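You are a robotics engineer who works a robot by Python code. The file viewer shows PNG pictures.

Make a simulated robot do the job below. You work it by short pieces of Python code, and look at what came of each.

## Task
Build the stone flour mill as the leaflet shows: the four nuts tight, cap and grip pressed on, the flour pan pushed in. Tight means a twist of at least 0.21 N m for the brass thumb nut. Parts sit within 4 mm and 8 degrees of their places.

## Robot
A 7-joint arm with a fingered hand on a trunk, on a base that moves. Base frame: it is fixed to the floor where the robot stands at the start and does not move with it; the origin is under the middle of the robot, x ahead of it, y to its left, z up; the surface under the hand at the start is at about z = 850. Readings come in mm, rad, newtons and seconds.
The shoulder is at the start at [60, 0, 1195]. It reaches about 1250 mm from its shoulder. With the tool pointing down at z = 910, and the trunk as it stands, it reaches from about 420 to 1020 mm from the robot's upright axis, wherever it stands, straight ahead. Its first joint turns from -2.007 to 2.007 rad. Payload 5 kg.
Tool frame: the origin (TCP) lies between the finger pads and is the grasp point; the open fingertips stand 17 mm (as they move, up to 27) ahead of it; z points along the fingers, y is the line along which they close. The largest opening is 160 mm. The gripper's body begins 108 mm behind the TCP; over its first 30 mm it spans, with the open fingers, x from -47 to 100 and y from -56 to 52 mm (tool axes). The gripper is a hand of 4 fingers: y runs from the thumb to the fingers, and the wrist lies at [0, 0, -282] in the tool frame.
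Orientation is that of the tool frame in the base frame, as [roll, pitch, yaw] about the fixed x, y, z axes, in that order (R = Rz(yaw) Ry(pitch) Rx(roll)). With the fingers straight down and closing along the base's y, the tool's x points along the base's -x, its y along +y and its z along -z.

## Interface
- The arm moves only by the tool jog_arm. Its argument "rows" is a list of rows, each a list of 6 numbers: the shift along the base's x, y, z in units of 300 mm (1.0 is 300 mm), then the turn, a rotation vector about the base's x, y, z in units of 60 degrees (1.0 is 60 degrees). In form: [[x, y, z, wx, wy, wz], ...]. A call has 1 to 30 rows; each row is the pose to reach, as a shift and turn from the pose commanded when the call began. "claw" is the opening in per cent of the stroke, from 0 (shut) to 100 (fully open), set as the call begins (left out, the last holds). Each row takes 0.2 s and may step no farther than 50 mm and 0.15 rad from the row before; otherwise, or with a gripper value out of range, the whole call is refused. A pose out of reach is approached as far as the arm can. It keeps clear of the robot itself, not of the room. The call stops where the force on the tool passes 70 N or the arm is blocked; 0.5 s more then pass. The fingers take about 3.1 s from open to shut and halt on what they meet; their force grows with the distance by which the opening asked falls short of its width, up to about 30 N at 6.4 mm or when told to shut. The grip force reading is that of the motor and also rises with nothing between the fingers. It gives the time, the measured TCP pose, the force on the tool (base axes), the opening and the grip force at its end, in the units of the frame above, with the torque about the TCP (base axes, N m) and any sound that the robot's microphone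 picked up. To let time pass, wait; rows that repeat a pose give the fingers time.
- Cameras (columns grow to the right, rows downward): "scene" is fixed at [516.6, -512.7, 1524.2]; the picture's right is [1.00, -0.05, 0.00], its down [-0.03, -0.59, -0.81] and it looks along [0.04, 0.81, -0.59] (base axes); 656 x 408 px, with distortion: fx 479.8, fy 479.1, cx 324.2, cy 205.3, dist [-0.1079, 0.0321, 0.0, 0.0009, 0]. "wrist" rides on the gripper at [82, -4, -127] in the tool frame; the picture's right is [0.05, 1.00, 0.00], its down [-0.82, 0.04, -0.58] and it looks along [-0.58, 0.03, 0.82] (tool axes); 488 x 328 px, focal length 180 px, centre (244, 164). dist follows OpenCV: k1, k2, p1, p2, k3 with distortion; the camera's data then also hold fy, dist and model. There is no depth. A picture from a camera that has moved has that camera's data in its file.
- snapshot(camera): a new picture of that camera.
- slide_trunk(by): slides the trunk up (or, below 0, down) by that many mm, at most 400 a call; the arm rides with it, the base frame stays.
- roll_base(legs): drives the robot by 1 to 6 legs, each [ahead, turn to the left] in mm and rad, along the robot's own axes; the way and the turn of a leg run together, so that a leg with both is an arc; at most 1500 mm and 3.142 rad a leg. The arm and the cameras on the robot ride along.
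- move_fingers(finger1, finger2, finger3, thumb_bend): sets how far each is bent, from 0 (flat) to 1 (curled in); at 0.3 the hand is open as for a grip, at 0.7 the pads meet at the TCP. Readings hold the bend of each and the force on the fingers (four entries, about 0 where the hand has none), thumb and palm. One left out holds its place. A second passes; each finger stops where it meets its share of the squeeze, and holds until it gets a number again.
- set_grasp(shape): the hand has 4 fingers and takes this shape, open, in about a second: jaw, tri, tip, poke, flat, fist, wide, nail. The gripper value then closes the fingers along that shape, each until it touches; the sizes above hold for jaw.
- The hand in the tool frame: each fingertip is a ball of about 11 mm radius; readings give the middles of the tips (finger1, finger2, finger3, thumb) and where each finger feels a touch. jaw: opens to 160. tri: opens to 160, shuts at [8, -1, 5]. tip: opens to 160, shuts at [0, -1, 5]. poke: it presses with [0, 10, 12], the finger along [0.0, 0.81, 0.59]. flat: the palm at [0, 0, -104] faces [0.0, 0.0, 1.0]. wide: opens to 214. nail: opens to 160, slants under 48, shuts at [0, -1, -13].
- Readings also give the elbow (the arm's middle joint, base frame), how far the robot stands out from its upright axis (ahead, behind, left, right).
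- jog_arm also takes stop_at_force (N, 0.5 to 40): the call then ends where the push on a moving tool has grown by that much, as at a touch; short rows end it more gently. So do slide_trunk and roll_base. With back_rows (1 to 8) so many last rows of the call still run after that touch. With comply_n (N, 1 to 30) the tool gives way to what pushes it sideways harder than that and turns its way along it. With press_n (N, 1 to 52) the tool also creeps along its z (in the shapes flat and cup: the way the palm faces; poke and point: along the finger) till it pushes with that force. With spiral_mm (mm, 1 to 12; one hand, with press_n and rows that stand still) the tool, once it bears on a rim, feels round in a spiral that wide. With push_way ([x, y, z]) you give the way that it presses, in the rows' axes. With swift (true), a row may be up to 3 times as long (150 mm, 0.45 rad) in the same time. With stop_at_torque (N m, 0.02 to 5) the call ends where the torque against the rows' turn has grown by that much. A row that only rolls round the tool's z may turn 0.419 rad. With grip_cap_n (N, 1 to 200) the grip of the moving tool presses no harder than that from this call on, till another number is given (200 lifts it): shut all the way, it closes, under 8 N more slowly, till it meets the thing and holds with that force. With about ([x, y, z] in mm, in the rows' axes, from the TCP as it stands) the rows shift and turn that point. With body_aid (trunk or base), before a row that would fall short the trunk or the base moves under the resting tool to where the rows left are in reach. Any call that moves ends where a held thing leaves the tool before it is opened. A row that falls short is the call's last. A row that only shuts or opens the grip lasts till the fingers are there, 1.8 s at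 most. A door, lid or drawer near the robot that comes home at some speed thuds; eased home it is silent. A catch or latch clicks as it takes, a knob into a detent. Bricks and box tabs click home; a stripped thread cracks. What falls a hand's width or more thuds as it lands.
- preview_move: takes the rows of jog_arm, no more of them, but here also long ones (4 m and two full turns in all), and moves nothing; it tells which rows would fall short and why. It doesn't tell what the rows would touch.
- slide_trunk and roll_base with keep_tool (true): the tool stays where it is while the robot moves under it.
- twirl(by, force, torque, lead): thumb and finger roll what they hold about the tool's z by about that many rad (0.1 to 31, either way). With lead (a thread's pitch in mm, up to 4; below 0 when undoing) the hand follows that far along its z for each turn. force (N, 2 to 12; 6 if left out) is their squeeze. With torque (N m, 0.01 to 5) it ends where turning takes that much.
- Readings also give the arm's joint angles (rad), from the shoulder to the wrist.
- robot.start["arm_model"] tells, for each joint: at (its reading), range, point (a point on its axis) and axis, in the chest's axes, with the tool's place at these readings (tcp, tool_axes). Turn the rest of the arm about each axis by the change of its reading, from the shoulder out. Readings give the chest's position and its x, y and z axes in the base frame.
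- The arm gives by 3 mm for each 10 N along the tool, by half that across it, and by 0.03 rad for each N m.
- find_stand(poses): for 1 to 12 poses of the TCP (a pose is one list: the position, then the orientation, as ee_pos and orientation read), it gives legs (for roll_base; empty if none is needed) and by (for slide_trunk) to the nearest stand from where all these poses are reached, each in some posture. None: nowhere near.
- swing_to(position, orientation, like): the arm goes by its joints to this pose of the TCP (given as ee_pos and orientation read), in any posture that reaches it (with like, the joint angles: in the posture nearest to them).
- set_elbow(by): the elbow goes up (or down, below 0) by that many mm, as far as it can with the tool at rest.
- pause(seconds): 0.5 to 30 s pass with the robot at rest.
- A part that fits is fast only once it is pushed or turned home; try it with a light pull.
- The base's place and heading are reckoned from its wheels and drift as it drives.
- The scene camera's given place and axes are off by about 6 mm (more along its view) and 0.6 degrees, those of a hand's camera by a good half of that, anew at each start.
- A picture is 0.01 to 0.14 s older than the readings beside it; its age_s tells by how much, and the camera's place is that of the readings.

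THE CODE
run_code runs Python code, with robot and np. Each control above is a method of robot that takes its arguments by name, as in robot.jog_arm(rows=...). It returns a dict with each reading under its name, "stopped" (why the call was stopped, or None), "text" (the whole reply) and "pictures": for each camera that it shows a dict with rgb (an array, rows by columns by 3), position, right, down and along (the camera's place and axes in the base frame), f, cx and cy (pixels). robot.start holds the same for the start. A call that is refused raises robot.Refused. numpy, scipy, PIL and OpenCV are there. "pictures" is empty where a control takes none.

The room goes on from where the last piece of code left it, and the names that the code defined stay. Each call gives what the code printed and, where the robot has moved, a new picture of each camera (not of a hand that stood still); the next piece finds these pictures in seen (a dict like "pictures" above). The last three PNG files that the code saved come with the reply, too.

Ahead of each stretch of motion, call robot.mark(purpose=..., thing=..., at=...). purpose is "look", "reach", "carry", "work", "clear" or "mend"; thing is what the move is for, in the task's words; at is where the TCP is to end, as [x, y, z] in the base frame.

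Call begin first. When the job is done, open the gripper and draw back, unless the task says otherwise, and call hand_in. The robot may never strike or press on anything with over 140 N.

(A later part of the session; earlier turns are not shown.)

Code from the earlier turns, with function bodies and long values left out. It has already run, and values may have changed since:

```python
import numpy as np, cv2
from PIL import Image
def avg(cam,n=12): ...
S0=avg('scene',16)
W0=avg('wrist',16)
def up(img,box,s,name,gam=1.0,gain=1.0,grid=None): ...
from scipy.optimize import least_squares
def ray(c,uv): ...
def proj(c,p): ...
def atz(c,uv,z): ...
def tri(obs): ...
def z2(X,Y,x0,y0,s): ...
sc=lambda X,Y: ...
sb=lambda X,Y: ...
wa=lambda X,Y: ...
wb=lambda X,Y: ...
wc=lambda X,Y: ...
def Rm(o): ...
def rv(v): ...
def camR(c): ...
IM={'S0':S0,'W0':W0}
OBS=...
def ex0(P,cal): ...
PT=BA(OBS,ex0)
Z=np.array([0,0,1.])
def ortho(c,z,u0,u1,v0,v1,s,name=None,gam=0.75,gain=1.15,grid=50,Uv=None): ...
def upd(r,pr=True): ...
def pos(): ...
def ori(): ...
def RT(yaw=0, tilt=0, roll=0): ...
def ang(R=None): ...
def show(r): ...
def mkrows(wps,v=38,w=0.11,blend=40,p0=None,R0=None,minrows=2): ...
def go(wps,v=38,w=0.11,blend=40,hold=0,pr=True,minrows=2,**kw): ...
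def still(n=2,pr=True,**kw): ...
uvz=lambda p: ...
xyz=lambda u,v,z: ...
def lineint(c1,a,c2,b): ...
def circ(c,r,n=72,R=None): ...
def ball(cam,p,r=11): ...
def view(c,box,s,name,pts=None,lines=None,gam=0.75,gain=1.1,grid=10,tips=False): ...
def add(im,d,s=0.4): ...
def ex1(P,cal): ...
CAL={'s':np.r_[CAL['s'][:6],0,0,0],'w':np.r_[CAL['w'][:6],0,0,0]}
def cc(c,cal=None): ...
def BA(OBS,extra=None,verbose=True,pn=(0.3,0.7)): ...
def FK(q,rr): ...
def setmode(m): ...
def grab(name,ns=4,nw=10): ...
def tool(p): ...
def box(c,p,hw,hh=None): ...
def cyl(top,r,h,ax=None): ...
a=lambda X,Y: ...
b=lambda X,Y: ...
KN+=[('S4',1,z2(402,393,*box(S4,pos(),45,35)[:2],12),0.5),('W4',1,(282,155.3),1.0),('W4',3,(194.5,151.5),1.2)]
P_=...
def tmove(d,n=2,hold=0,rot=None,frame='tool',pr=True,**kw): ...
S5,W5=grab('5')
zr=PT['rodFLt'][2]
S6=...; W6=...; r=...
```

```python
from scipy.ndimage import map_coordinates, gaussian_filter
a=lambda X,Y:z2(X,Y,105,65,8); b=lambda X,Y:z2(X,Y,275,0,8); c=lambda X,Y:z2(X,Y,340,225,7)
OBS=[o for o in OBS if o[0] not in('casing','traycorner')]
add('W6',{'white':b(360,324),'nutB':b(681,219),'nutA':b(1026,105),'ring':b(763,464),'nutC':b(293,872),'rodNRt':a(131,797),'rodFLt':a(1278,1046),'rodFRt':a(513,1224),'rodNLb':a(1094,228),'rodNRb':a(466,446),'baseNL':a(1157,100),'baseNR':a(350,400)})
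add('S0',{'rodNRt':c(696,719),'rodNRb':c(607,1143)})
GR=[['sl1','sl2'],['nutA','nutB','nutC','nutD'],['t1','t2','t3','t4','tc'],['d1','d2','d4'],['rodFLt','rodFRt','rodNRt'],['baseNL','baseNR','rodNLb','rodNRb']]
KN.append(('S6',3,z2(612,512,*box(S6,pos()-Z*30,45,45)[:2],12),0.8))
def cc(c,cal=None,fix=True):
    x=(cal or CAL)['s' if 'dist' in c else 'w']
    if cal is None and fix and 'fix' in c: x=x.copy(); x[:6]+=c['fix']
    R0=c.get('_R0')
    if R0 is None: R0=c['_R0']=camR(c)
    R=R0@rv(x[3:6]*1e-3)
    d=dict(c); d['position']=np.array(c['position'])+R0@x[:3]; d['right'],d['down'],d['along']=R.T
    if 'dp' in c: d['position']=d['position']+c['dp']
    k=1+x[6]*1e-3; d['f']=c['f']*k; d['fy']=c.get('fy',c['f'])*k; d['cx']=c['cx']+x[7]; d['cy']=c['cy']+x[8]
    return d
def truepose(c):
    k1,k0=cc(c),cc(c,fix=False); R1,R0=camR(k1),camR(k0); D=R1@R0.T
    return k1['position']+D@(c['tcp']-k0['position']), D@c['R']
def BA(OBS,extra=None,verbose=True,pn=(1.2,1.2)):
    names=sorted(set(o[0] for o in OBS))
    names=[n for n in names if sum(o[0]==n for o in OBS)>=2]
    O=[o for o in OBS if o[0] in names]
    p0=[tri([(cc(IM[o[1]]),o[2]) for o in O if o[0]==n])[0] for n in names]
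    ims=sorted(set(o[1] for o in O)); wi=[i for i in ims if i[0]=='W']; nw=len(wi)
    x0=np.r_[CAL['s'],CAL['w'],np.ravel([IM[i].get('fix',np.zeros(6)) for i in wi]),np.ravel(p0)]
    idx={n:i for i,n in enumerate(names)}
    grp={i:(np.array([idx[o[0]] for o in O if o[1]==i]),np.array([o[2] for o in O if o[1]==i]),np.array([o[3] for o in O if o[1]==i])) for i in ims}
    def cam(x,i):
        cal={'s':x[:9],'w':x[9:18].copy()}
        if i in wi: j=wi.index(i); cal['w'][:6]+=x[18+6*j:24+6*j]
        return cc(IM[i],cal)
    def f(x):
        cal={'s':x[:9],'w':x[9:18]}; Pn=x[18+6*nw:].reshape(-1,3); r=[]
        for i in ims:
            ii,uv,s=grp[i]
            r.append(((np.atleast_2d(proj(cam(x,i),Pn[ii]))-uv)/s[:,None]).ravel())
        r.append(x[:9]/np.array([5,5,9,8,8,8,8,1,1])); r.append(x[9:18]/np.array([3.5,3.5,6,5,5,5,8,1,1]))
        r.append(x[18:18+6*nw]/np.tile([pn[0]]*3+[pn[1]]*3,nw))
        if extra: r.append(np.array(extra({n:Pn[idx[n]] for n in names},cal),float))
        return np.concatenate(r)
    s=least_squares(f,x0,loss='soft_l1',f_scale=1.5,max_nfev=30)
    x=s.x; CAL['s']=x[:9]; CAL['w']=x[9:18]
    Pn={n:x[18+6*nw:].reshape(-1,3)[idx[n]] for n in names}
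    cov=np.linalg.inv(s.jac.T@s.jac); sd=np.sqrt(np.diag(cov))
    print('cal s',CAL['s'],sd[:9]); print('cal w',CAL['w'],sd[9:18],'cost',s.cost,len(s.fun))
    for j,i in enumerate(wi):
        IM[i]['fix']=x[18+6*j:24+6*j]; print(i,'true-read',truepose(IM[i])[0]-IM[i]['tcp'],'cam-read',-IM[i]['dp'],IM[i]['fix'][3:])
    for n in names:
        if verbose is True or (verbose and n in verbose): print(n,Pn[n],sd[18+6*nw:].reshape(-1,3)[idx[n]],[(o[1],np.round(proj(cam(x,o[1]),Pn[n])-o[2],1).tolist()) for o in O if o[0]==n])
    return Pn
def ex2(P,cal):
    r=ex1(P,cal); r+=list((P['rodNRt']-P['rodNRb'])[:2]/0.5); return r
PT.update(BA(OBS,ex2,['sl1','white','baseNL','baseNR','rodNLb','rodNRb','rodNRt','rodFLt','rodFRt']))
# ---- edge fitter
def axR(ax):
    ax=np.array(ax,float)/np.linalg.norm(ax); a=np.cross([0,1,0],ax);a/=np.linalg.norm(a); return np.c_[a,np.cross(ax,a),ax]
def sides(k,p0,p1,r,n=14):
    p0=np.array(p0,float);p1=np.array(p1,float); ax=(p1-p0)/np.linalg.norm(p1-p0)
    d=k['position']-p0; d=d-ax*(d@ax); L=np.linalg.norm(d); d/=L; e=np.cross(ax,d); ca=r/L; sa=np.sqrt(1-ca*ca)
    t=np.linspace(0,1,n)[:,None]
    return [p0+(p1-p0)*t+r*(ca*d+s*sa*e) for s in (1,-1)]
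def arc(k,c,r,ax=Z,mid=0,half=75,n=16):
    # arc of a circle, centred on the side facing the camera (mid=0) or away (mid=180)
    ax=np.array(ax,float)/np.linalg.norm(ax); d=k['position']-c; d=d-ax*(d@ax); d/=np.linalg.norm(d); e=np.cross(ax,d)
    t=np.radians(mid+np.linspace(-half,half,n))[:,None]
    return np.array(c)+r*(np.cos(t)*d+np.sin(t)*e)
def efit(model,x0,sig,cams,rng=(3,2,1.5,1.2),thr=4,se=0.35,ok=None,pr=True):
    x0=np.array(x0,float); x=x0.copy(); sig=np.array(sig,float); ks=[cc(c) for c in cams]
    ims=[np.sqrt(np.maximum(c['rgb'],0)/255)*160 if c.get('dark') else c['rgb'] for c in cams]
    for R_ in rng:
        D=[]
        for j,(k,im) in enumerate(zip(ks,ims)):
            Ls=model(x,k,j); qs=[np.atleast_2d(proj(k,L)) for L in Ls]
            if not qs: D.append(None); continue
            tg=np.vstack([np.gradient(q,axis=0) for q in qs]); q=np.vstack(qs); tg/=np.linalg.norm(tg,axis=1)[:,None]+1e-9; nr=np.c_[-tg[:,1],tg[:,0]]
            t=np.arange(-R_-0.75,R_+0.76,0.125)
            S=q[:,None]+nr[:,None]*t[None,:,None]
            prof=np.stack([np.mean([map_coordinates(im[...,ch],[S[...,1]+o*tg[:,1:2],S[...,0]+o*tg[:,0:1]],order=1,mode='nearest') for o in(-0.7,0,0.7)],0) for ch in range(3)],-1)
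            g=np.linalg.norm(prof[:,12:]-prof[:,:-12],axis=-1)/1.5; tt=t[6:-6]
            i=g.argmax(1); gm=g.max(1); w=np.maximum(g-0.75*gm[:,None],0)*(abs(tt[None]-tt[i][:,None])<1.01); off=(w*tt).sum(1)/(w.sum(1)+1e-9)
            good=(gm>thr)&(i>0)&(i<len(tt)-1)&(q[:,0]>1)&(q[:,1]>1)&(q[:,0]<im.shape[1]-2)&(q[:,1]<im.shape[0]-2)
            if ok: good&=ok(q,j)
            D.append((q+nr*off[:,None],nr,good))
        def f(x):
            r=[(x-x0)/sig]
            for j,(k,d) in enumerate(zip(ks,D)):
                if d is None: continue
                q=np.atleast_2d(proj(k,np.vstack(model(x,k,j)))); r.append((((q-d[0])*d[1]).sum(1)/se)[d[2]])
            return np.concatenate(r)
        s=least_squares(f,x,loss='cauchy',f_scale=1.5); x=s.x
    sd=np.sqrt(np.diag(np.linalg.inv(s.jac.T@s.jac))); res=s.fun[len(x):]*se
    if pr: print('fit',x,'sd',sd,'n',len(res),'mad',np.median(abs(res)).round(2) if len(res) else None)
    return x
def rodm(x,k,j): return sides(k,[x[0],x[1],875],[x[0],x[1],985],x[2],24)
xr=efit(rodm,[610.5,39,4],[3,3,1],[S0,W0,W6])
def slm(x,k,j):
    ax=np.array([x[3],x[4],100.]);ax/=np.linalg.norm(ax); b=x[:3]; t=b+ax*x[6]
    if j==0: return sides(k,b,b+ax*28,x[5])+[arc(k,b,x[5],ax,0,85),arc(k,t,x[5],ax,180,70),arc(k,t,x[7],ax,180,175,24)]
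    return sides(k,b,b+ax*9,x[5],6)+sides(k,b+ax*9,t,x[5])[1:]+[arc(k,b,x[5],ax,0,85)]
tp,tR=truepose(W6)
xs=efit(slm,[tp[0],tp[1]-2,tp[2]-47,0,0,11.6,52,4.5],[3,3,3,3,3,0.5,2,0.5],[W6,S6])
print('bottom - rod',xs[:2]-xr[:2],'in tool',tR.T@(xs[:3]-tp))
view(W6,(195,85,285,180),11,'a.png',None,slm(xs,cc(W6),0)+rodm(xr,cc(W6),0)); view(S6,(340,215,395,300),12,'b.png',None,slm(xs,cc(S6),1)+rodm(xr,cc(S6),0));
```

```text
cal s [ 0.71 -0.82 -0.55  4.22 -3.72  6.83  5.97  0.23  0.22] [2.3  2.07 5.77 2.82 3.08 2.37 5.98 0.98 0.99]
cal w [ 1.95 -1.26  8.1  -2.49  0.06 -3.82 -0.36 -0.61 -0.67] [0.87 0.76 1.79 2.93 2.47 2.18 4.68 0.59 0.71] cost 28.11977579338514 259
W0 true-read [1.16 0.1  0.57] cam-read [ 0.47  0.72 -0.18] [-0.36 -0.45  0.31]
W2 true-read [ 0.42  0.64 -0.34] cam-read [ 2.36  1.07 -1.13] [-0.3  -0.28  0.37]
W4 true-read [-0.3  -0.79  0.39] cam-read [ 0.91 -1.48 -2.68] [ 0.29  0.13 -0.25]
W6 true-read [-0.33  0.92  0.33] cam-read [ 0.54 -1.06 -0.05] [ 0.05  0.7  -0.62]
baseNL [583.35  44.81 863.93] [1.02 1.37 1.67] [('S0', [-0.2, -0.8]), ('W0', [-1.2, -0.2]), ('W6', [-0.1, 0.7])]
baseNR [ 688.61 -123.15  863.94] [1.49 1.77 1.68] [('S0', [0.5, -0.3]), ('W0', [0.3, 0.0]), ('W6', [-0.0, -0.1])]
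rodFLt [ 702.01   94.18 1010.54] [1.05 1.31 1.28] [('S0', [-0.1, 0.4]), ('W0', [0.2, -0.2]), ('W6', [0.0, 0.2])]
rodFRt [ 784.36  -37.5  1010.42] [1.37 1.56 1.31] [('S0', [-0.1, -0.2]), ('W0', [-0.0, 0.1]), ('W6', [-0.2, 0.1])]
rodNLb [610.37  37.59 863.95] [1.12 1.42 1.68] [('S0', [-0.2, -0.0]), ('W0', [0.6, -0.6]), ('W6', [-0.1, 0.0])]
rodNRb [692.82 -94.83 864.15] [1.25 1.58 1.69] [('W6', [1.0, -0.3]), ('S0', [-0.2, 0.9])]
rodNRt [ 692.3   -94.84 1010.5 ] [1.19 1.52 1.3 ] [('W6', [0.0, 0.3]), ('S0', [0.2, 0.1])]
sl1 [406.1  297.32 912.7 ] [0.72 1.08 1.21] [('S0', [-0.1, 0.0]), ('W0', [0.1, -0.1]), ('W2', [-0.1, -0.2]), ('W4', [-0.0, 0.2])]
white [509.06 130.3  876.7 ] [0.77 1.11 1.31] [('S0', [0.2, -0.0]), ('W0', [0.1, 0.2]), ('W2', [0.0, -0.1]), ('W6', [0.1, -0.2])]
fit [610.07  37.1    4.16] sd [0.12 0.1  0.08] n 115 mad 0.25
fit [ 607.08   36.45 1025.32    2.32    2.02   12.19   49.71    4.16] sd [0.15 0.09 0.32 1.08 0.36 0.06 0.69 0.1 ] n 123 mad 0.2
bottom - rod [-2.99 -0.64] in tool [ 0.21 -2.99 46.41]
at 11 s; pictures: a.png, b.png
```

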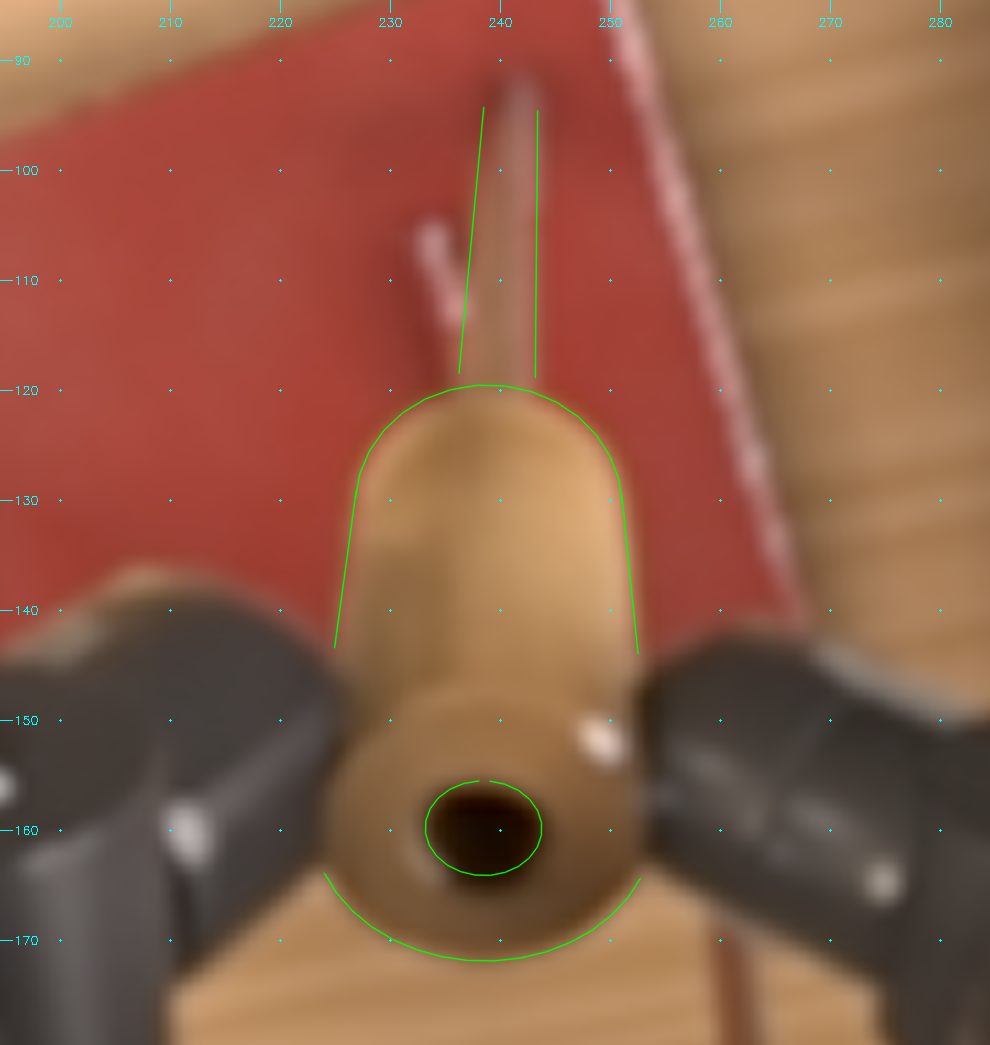

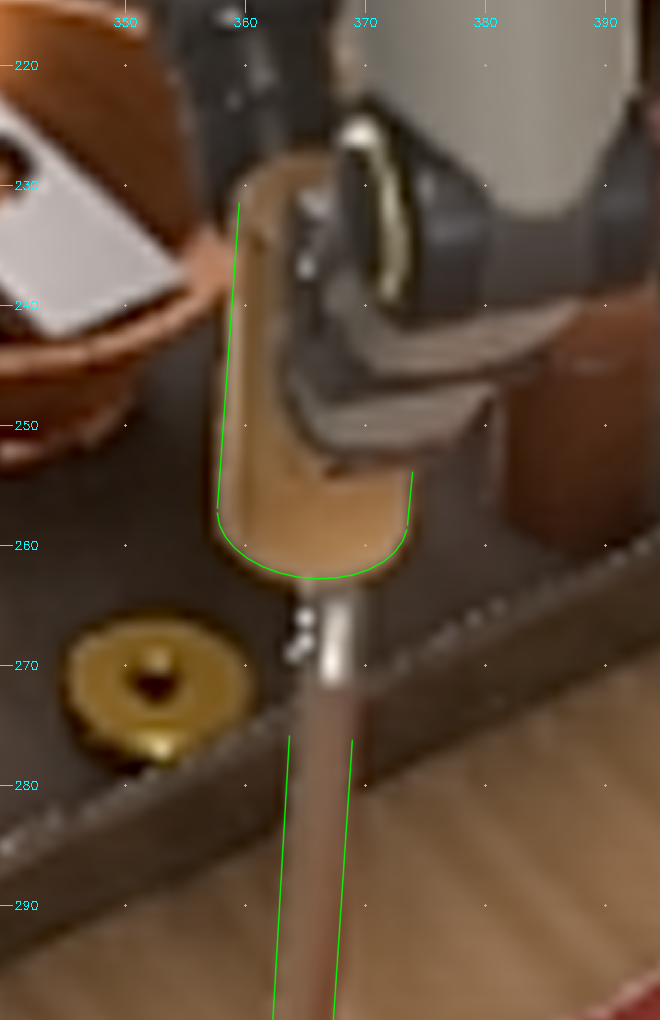

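```python
CNT=[6]
def look():
    CNT[0]+=1; return grab(str(CNT[0]))
ROD={'NL':np.array([610.1,37.1]),'FL':PT['rodFLt'][:2].copy(),'FR':PT['rodFRt'][:2].copy(),'NR':PT['rodNRt'][:2].copy()}; ZR=1010.5
SLB=np.array([0.2,-3.0,46.4])
def meas_sl(rn,show=True):
    S,W=look()
    def rodm(x,k,j): return sides(k,[x[0],x[1],900 if j else 930],[x[0],x[1],975 if j else 997],x[2],24)
    xr=efit(rodm,[*ROD[rn],4.15],[2,2,0.2],[S,W],pr=show)
    b=pos()+ori()@SLB
    xs=efit(slm,[*b,0,0,12.15,50,4.2],[2,2,2,3,3,0.15,0.5,0.2],[W,S],pr=show)
    d=np.r_[xr[:2]-xs[:2],ZR-xs[2]]
    print('to go',d,'tilt%',xs[3:5],'in tool',tool(xs[:3]))
    o1=view(W,(195,85,285,180),8,None,None,slm(xs,cc(W),0)+rodm(xr,cc(W),1)); o2=view(S,box(S,xs[:3],30,47.5),8,None,None,slm(xs,cc(S),1)+rodm(xr,cc(S),0))
    Image.fromarray(np.hstack([o1,o2[:760]])).save('a.png')
    return d,xs
r=go([(pos()+[3.0,0.6,-11],None)],v=10,hold=1)
d,xs=meas_sl('NL')
```

```text
t=11.8 pos [ 611.7   38.6 1060. ] ypr [10.35, 0.11, 0.03] F [0.0, 0.1, -0.3] T [0.04, 0.02, 0.01] w 19.7 gf 11.7 ff [0.0, 9.6, 0.0, 0.0, 9.7, 0.0] stop: None
    {'touch': [None, [-1.4, 10.2, 5.7], None, [0.6, -11.9, 4.5]], "joints allow a turn about the tool's z of": [5.76, -2.269]}
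fit [610.41  36.48   4.25] sd [0.13 0.11 0.08] n 79 mad 0.18
fit [ 611.43   36.06 1014.8     0.72    1.63   12.1    49.85    4.08] sd [0.13 0.09 0.27 0.57 0.31 0.05 0.37 0.09] n 123 mad 0.15
to go [-1.02  0.42 -4.3 ] tilt% [0.72 1.63] in tool [ 0.63 -2.48 45.2 ]
at 12 s; pictures: scene, wrist, a.png
```

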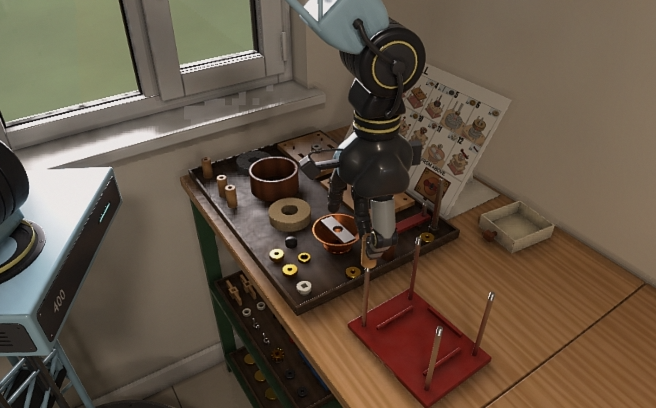

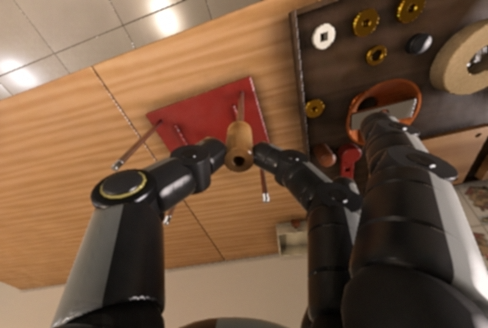

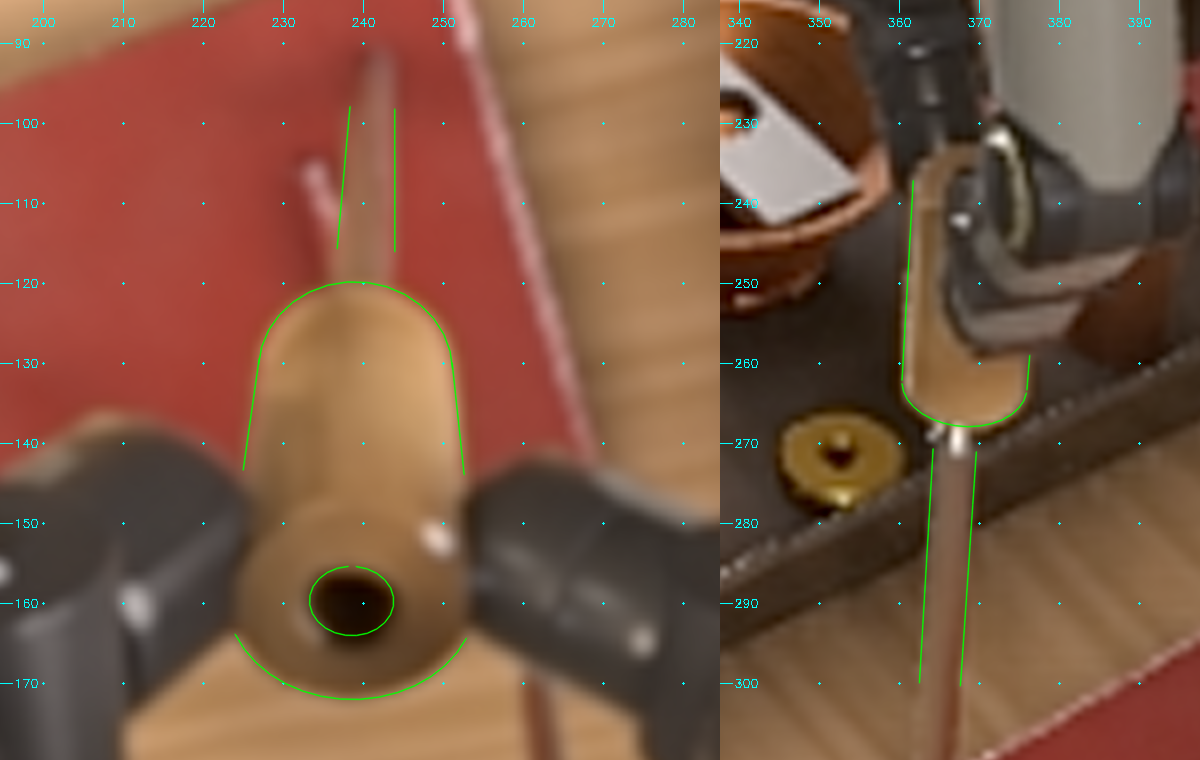

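```python
def lower(dxy,dz,step=3,f=4,first=1.0,pr=True,**kw):
    n=int(np.ceil((dz-first)/step)); zs=np.r_[first,first+(dz-first)*(np.arange(n)+1)/n]
    rows=[[dxy[0]/300,dxy[1]/300,-z/300,0,0,0] for z in zs]
    return upd(robot.jog_arm(rows=rows,stop_at_force=f,**kw),pr)
r=lower(d[:2],20)
```

```text
t=13.9 pos [ 610.7   37.3 1039. ] ypr [10.35, 0.11, 0.03] F [0.7, 0.1, 0.2] T [-0.01, -0.01, -0.02] w 19.7 gf 11.8 ff [0.0, 9.6, 0.1, 0.0, 9.6, 0.0] stop: None
    {'touch': [None, [-0.9, 10.3, 5.8], None, [0.6, -11.3, 4.3]], "joints allow a turn about the tool's z of": [5.585, -2.269]}
at 14 s; pictures: scene, wrist
```

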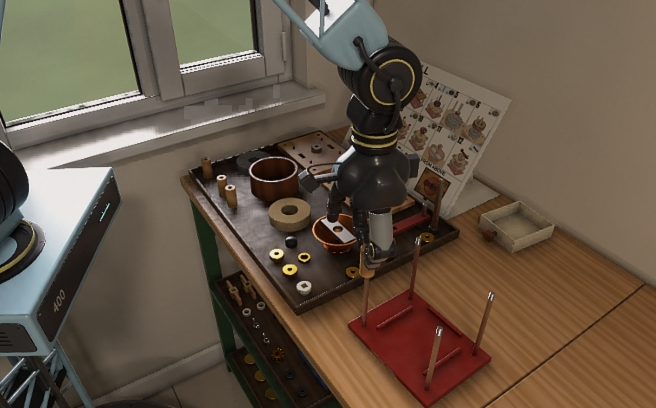

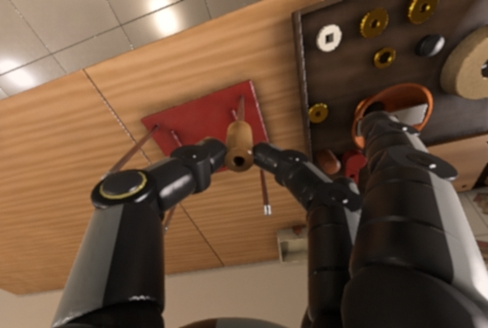

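```python
r=lower([0,0],pos()[2]-910.5,step=5,f=5,first=5)
S,W=look(); view(S,(335,225,425,345),8,'a.png',None,cyl([*ROD['NL'],914],12,50));
```

```text
t=20.0 pos [609.8  38.4 913.2] ypr [10.35, 0.11, 0.03] F [0.4, -1.4, 1.8] T [0.02, 0.05, -0.01] w 19.3 gf 12.4 ff [0.0, 10.7, 0.0, 0.1, 11.6, 0.0] stop: stopped in row 26: the force on the tool changed by as much as was asked; the commanded pose now lies on the row's line, as far along as the tool got
    {'touch': [None, [-1.5, 9.5, 5.8], None, [0.5, -11.7, 3.8]], "joints allow a turn about the tool's z of": [5.76, -2.269], 'stopped in row 26': "the force on the tool changed by as much as was asked; the commanded pose now lies on the row's line, as far along as the tool got"}
at 20 s; pictures: scene, wrist, a.png
```

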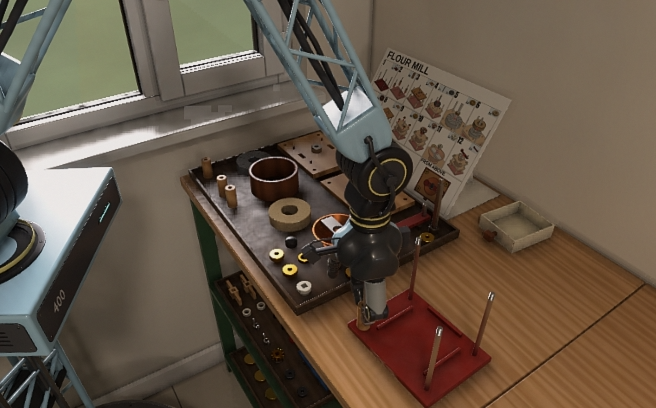

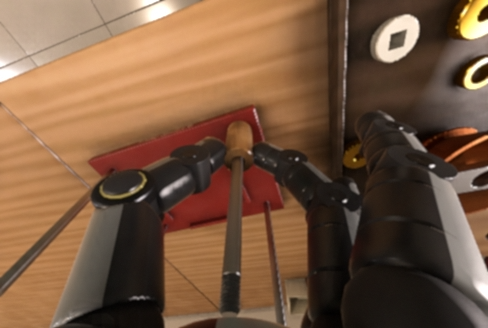

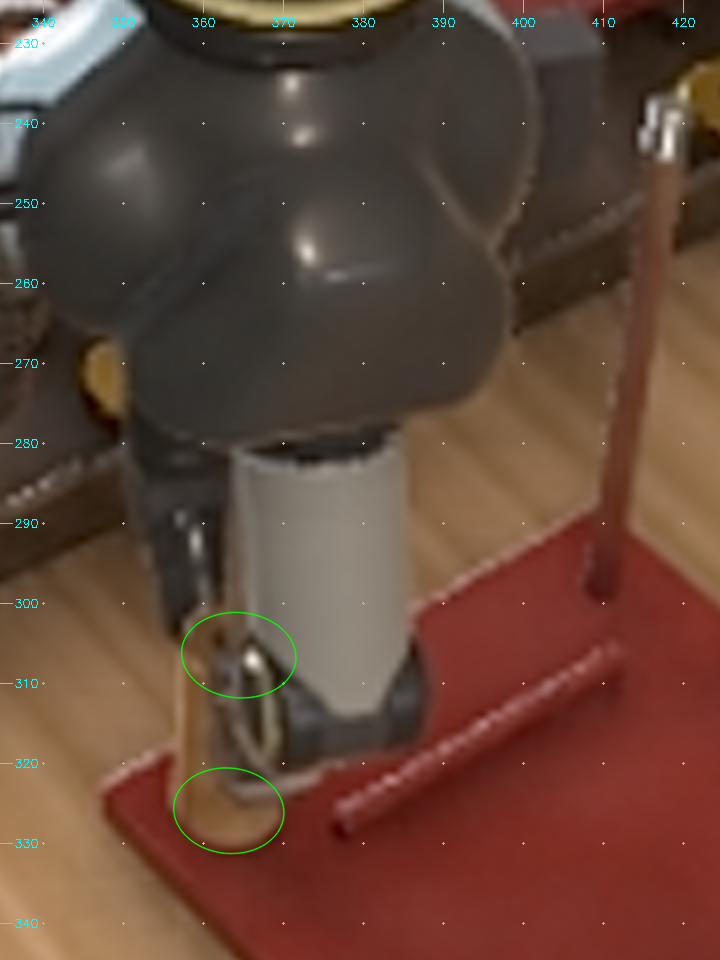

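```python
def go(wps,v=38,w=0.11,blend=40,hold=0,pre=0,pr=True,minrows=2,**kw):
    rows=mkrows(wps,v,w,blend,minrows=minrows); rows=[[0]*6]*pre+rows+[rows[-1]]*hold
    assert len(rows)<=30,len(rows)
    return upd(robot.jog_arm(rows=rows,**kw),pr)
def show(r):
    print('t=%.1f'%r['clock'],'pos',np.array(r['ee_pos']),'ypr',np.round(ang(Rm(r['orientation'])),2).tolist(),'F',r.get('mean force',r['wrist_force']),'T',r['ft_torque'],'w',r['grip_width'],'gf',r['grip_force'],'ff',r['finger forces'],'| stop:',r['stopped'])
    std={'stopped','text','clock','ee_pos','orientation','wrist_force','ft_torque','grip_width','grip_force','shape','bend','finger forces','fingertips','joint angles','elbow','trunk travel left (down, up)','robot x, y, heading','stands out','chest position','chest axes','pictures','mean force',"joints allow a turn about the tool's z of"}
    ex={k:v for k,v in r.items() if k not in std and not k.startswith('stopped in')}
    if ex: print('   ',ex)
    oth=[l for l in r['text'].strip().split('\n') if not any(l.startswith(k+':') for k in r.keys())]
    if oth: print('   >',oth)
for n,a in [('sl2',sc(251,337)),('sl3',sc(208,287)),('sl4',sc(129,196))]:
    PT[n]=atz(cc(S0),a,PT['sl1'][2]); print(n,PT[n],uvz(PT[n]))
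robot.mark(purpose='clear',thing='first wooden sleeve',at=[610,38,1040])
p=pos()
r=still(2,claw=28)
robot.mark(purpose='reach',thing='second wooden sleeve',at=[346,421,908])
R=RT(80); tg=PT['sl2']+R@[0,1.8,0]
r=go([([p[0],p[1],1065],None),([tg[0]+25,tg[1]-35,1010],R),([tg[0],tg[1],945],R)],blend=[30,40],hold=1)
S,W=look(); print(r['fingertips'],r['joint angles'])
view(W,(0,0,488,328),3,'a.png',PT,cyl(PT['sl2'],12,50)+cyl(PT['sl3'],12,50)+cyl(PT['sl4'],12,50),grid=50);
```

```text
sl2 [345.75 419.25 912.7 ] [507.37 194.64 912.7 ]
sl3 [320.55 464.01 912.7 ] [507.48 246.01 912.7 ]
sl4 [269.63 553.64 912.7 ] [507.3 349.1 912.7]
t=21.5 pos [610.6  40.  912.9] ypr [10.35, 0.11, 0.03] F [0.13, -0.52, 0.88] T [0.01, 0.03, 0.0] w 45.2 gf 0.0 ff [0.0, 0.0, 0.0, 0.0, 0.0, 0.1] | stop: None
t=26.0 pos [340.7 418.9 943.7] ypr [79.79, -0.17, -0.21] F [-1.3, 0.2, 0.3] T [0.0, 0.03, 0.01] w 45.0 gf 0.1 ff [0.1, 0.0, 0.1, 0.0, 0.1, 0.0] | stop: None
[[30.0, 123.4, -13.7], [-0.5, 33.6, 6.9], [-29.6, 125.6, -14.7], [-0.1, -34.6, 4.0]] [-0.504, 0.534, 0.559, 2.222, -0.578, 0.524, -1.454]
at 26 s; pictures: scene, wrist, a.png
```

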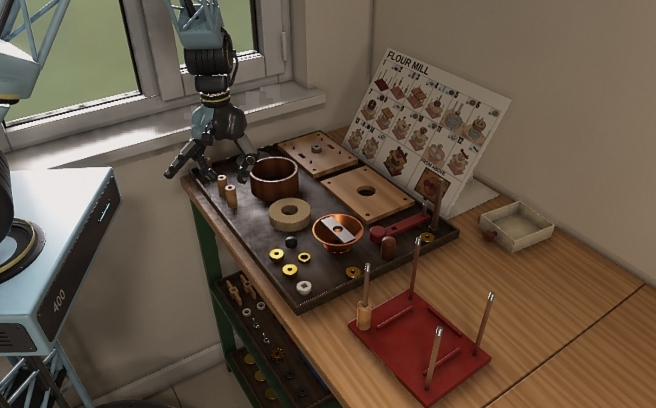

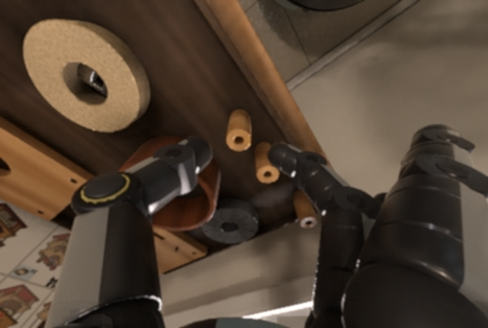

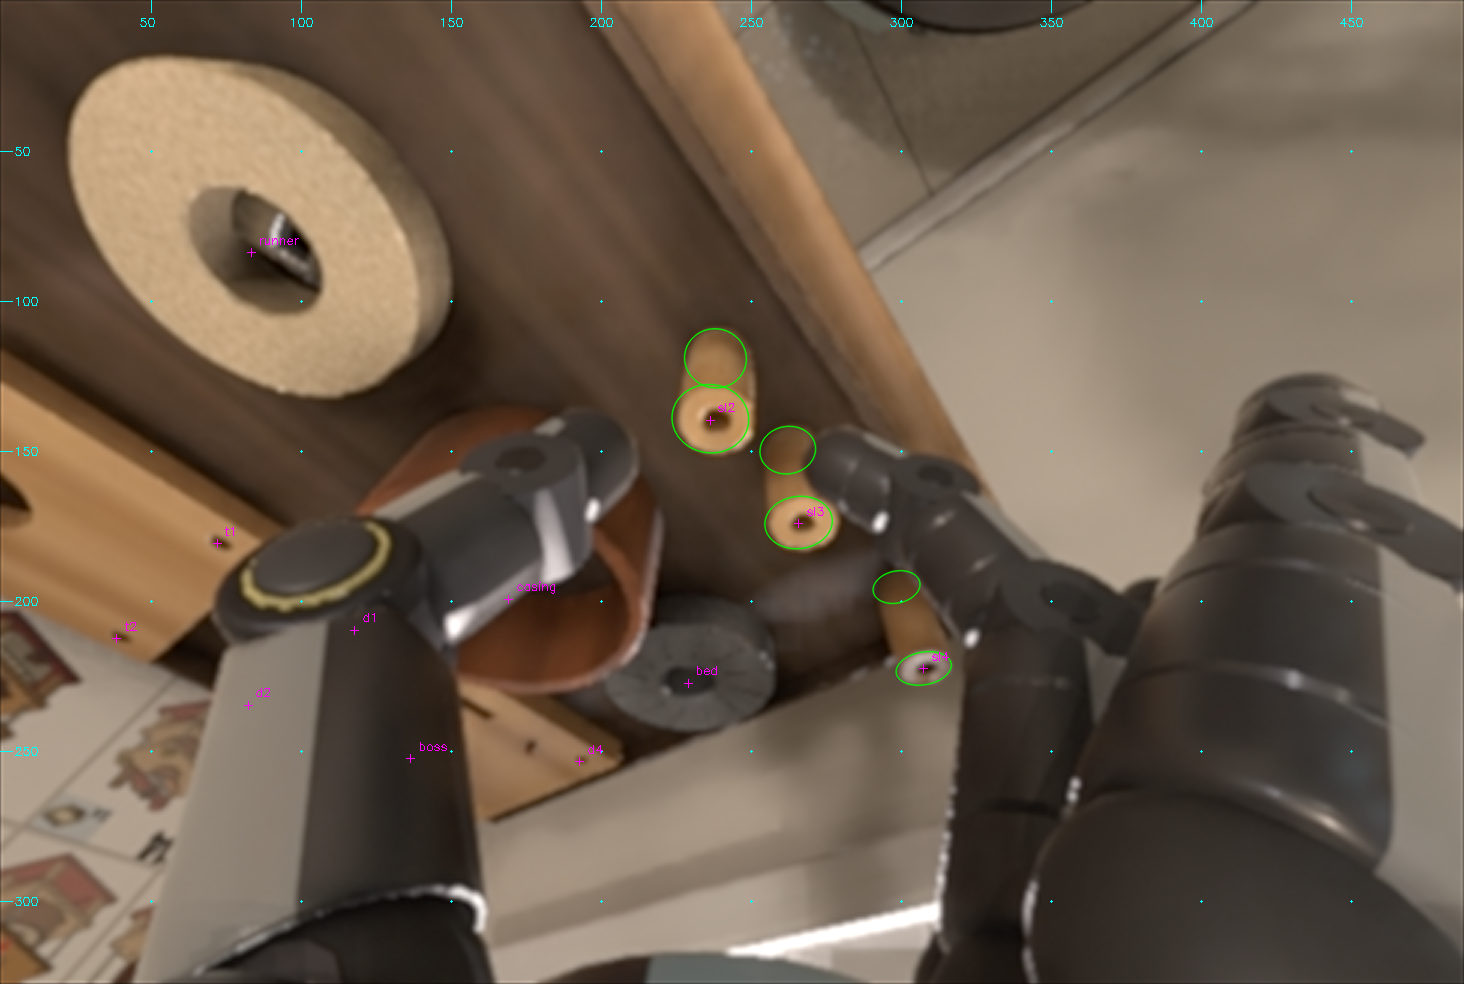

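```python
for wp in [(243,317),(312,303.5),(280,297),(240,292),(200,297)]:
    print(wp,[lineint(S0,s,W,wp) for s in [(200,123.5),(200,132)]])
def slstand(x,k,j):
    t=np.array([x[0],x[1],x[2]]); b=t-Z*50
    return sides(k,b+Z*12,t,12.15)+[arc(k,t,12.15,Z,180,75),arc(k,t,4.15,Z,180,175,24)]
def meas_stand(p0,W,zs=0.7):
    x=efit(slstand,p0,[3,3,zs],[W]); 
    view(W,box(W,x,50,40),10,'a.png',None,slstand(x,cc(W),0),tips=True)
    print('in tool',tool(x)); return x
x=meas_stand(PT['sl2'],W)
view(W,(50,50,120,120),14,'b.png');
```

```text
(243, 317) [array([533.07, 431.69, 970.78]), array([ 494.39,  312.43, 1007.93])]
(312, 303.5) [array([529.36, 419.16, 976.91]), array([ 492.42,  305.7 , 1011.36])]
(280, 297) [array([564.79, 538.84, 918.33]), array([510.55, 367.63, 979.75])]
(240, 292) [array([ 723.06, 1073.5 ,  656.63]), array([576.19, 591.93, 865.26])]
(200, 297) [array([1370.82, 3261.77, -414.48]), array([ 715.29, 1067.17,  622.69])]
fit [343.72 419.67 912.82] sd [0.1  0.34 0.57] n 68 mad 0.21
in tool [-1.2  -2.72 30.9 ]
at 26 s; pictures: a.png, b.png
```

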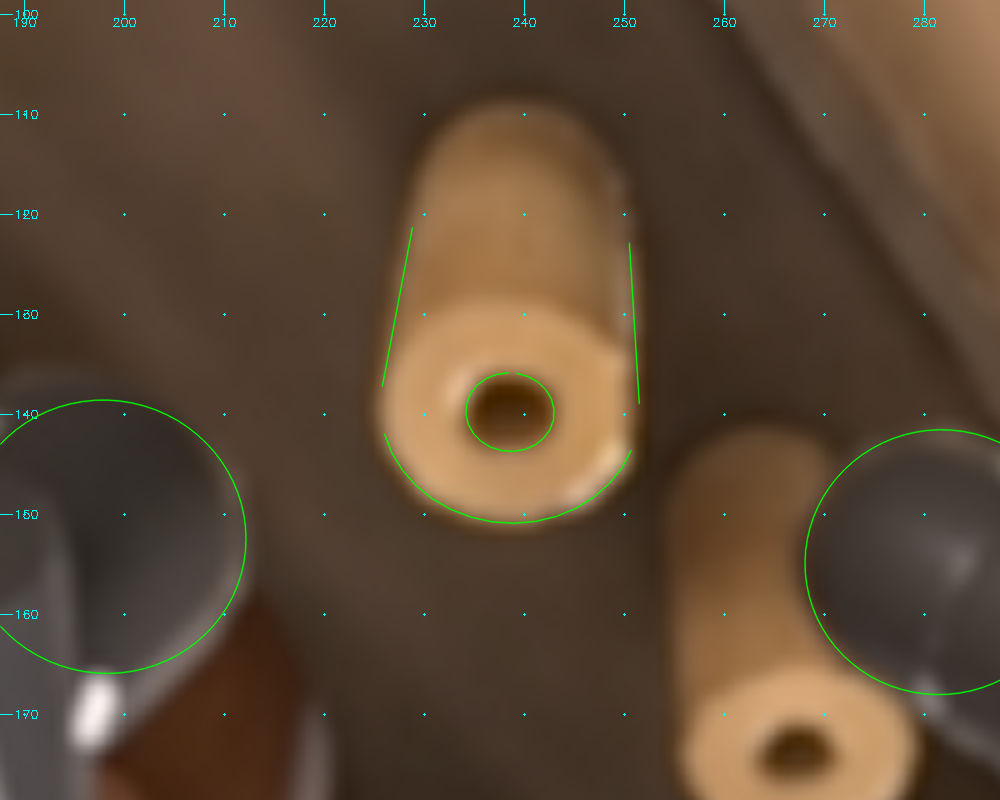

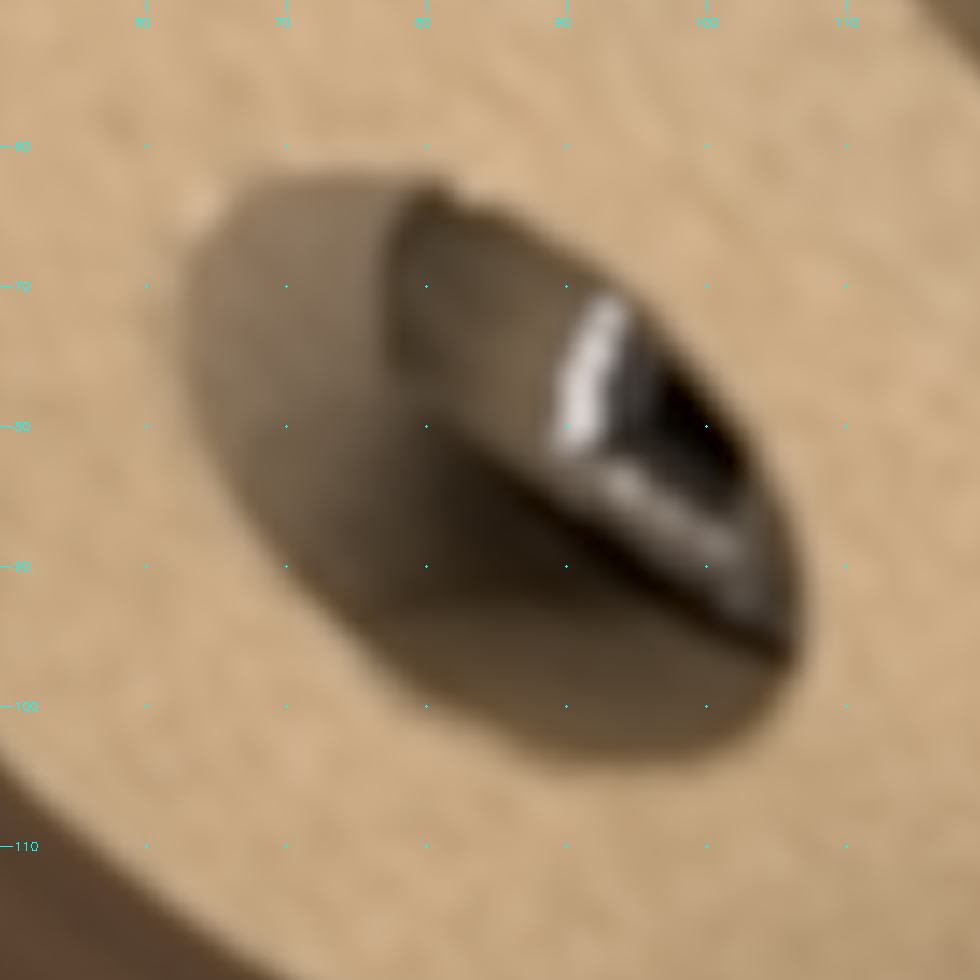

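```python
PT['sl2']=x
want=np.array([0,-1.8,-2.5])
r=go([(x-ori()@want,None)],v=20,hold=1)
S,W=look(); x=meas_stand(x,W,0.7)
```

```text
t=27.2 pos [342.5 419.2 908.2] ypr [79.79, -0.17, -0.21] F [0.3, -0.6, -0.3] T [-0.01, 0.02, -0.01] w 45.0 gf 0.1 ff [0.0, 0.1, 0.0, 0.0, 0.0, 0.1] | stop: None
fit [344.11 417.65 911.86] sd [0.09 0.38 0.54] n 66 mad 0.16
in tool [ 1.23 -1.88 -3.65]
at 27 s; pictures: scene, wrist, a.png
```

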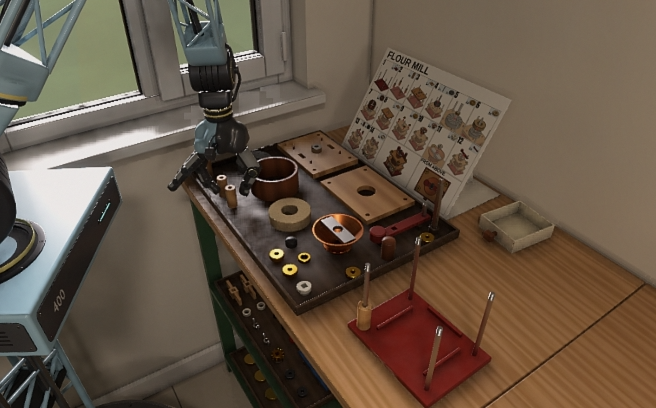

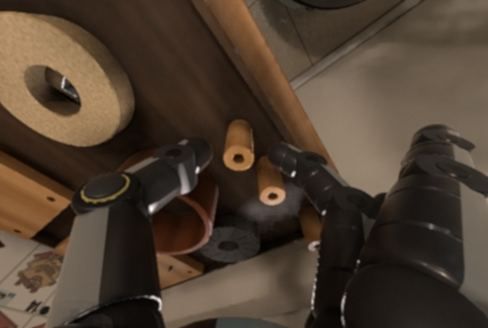

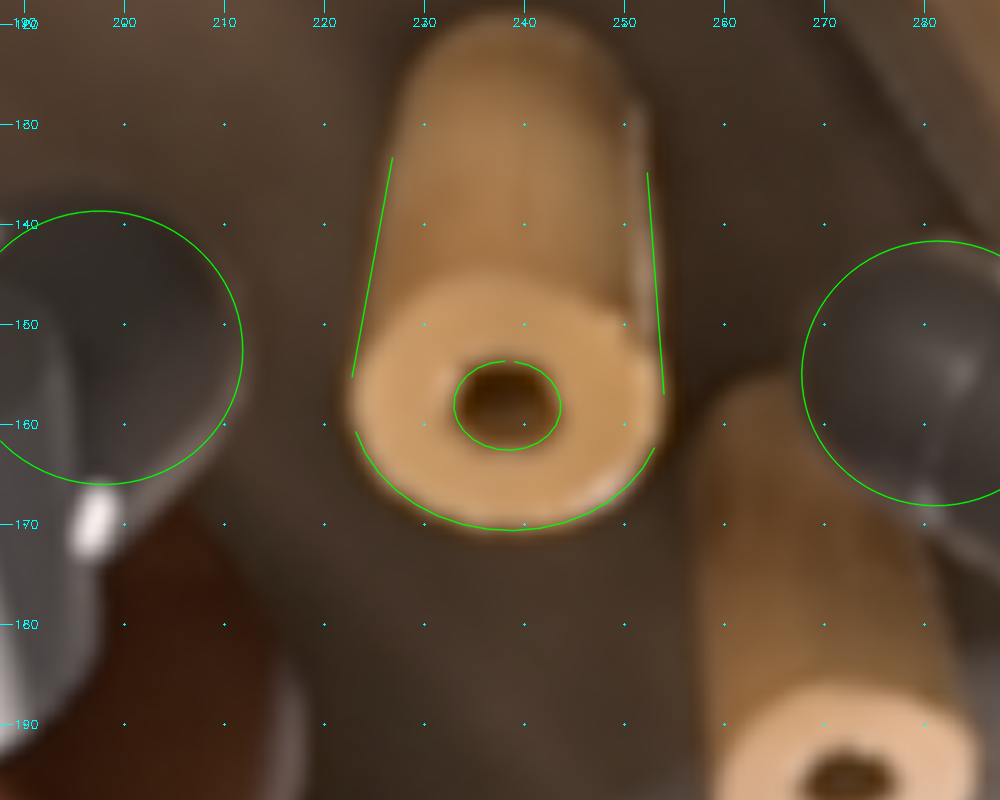

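```python
g=atz(cc(S0),sc(1039,680),861); PT['gripb']=g; print('grip',g,uvz(g))
r=tmove([0.7,0,0],n=1,hold=6,claw=0,grip_cap_n=12)
assert r['finger forces'][1]>5
robot.mark(purpose='carry',thing='second wooden sleeve',at=[702,96,912])
p=pos(); R=RT(-15); SLB=np.array([0.5,-2.6,46]); tgt=np.r_[ROD['FL'],ZR+10]-R@SLB
r=go([(p+Z*85,None),(tgt+[-40,40,18],R),(tgt,R)],blend=[45,40],hold=1)
d,xs=meas_sl('FL')
```

```text
grip [682.12 219.66 861.  ] [ 701.86 -144.71  861.  ]
t=30.2 pos [344.2 419.4 908.8] ypr [79.79, -0.17, -0.32] F [0.05, 0.09, 0.05] T [0.0, 0.02, 0.0] w 19.1 gf 11.9 ff [0.1, 9.7, 0.0, 0.0, 10.1, 0.0] | stop: None
    {'touch': [None, [-2.0, 13.0, 5.9], None, [0.0, -9.7, 3.8]]}
t=34.8 pos [ 704.    95.  1068.4] ypr [-14.87, 0.17, -0.21] F [0.2, -0.3, 0.3] T [-0.02, 0.02, 0.01] w 19.1 gf 12.4 ff [0.0, 9.7, 0.0, 0.0, 9.9, 0.0] | stop: None
    {'touch': [None, [-2.3, 13.4, 6.2], None, [0.4, -10.0, 4.7]]}
fit [703.74  94.92   3.63] sd [0.15 0.13 0.1 ] n 74 mad 0.3
fit [ 704.25   93.6  1019.96   -4.79    4.64   11.37   57.5     3.95] sd [0.18 0.1  0.32 0.74 0.28 0.08 0.72 0.1 ] n 112 mad 0.23
to go [-0.51  1.32 -9.46] tilt% [-4.79  4.64] in tool [-0.75 -1.12 48.44]
at 35 s; pictures: scene, wrist, a.png
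```

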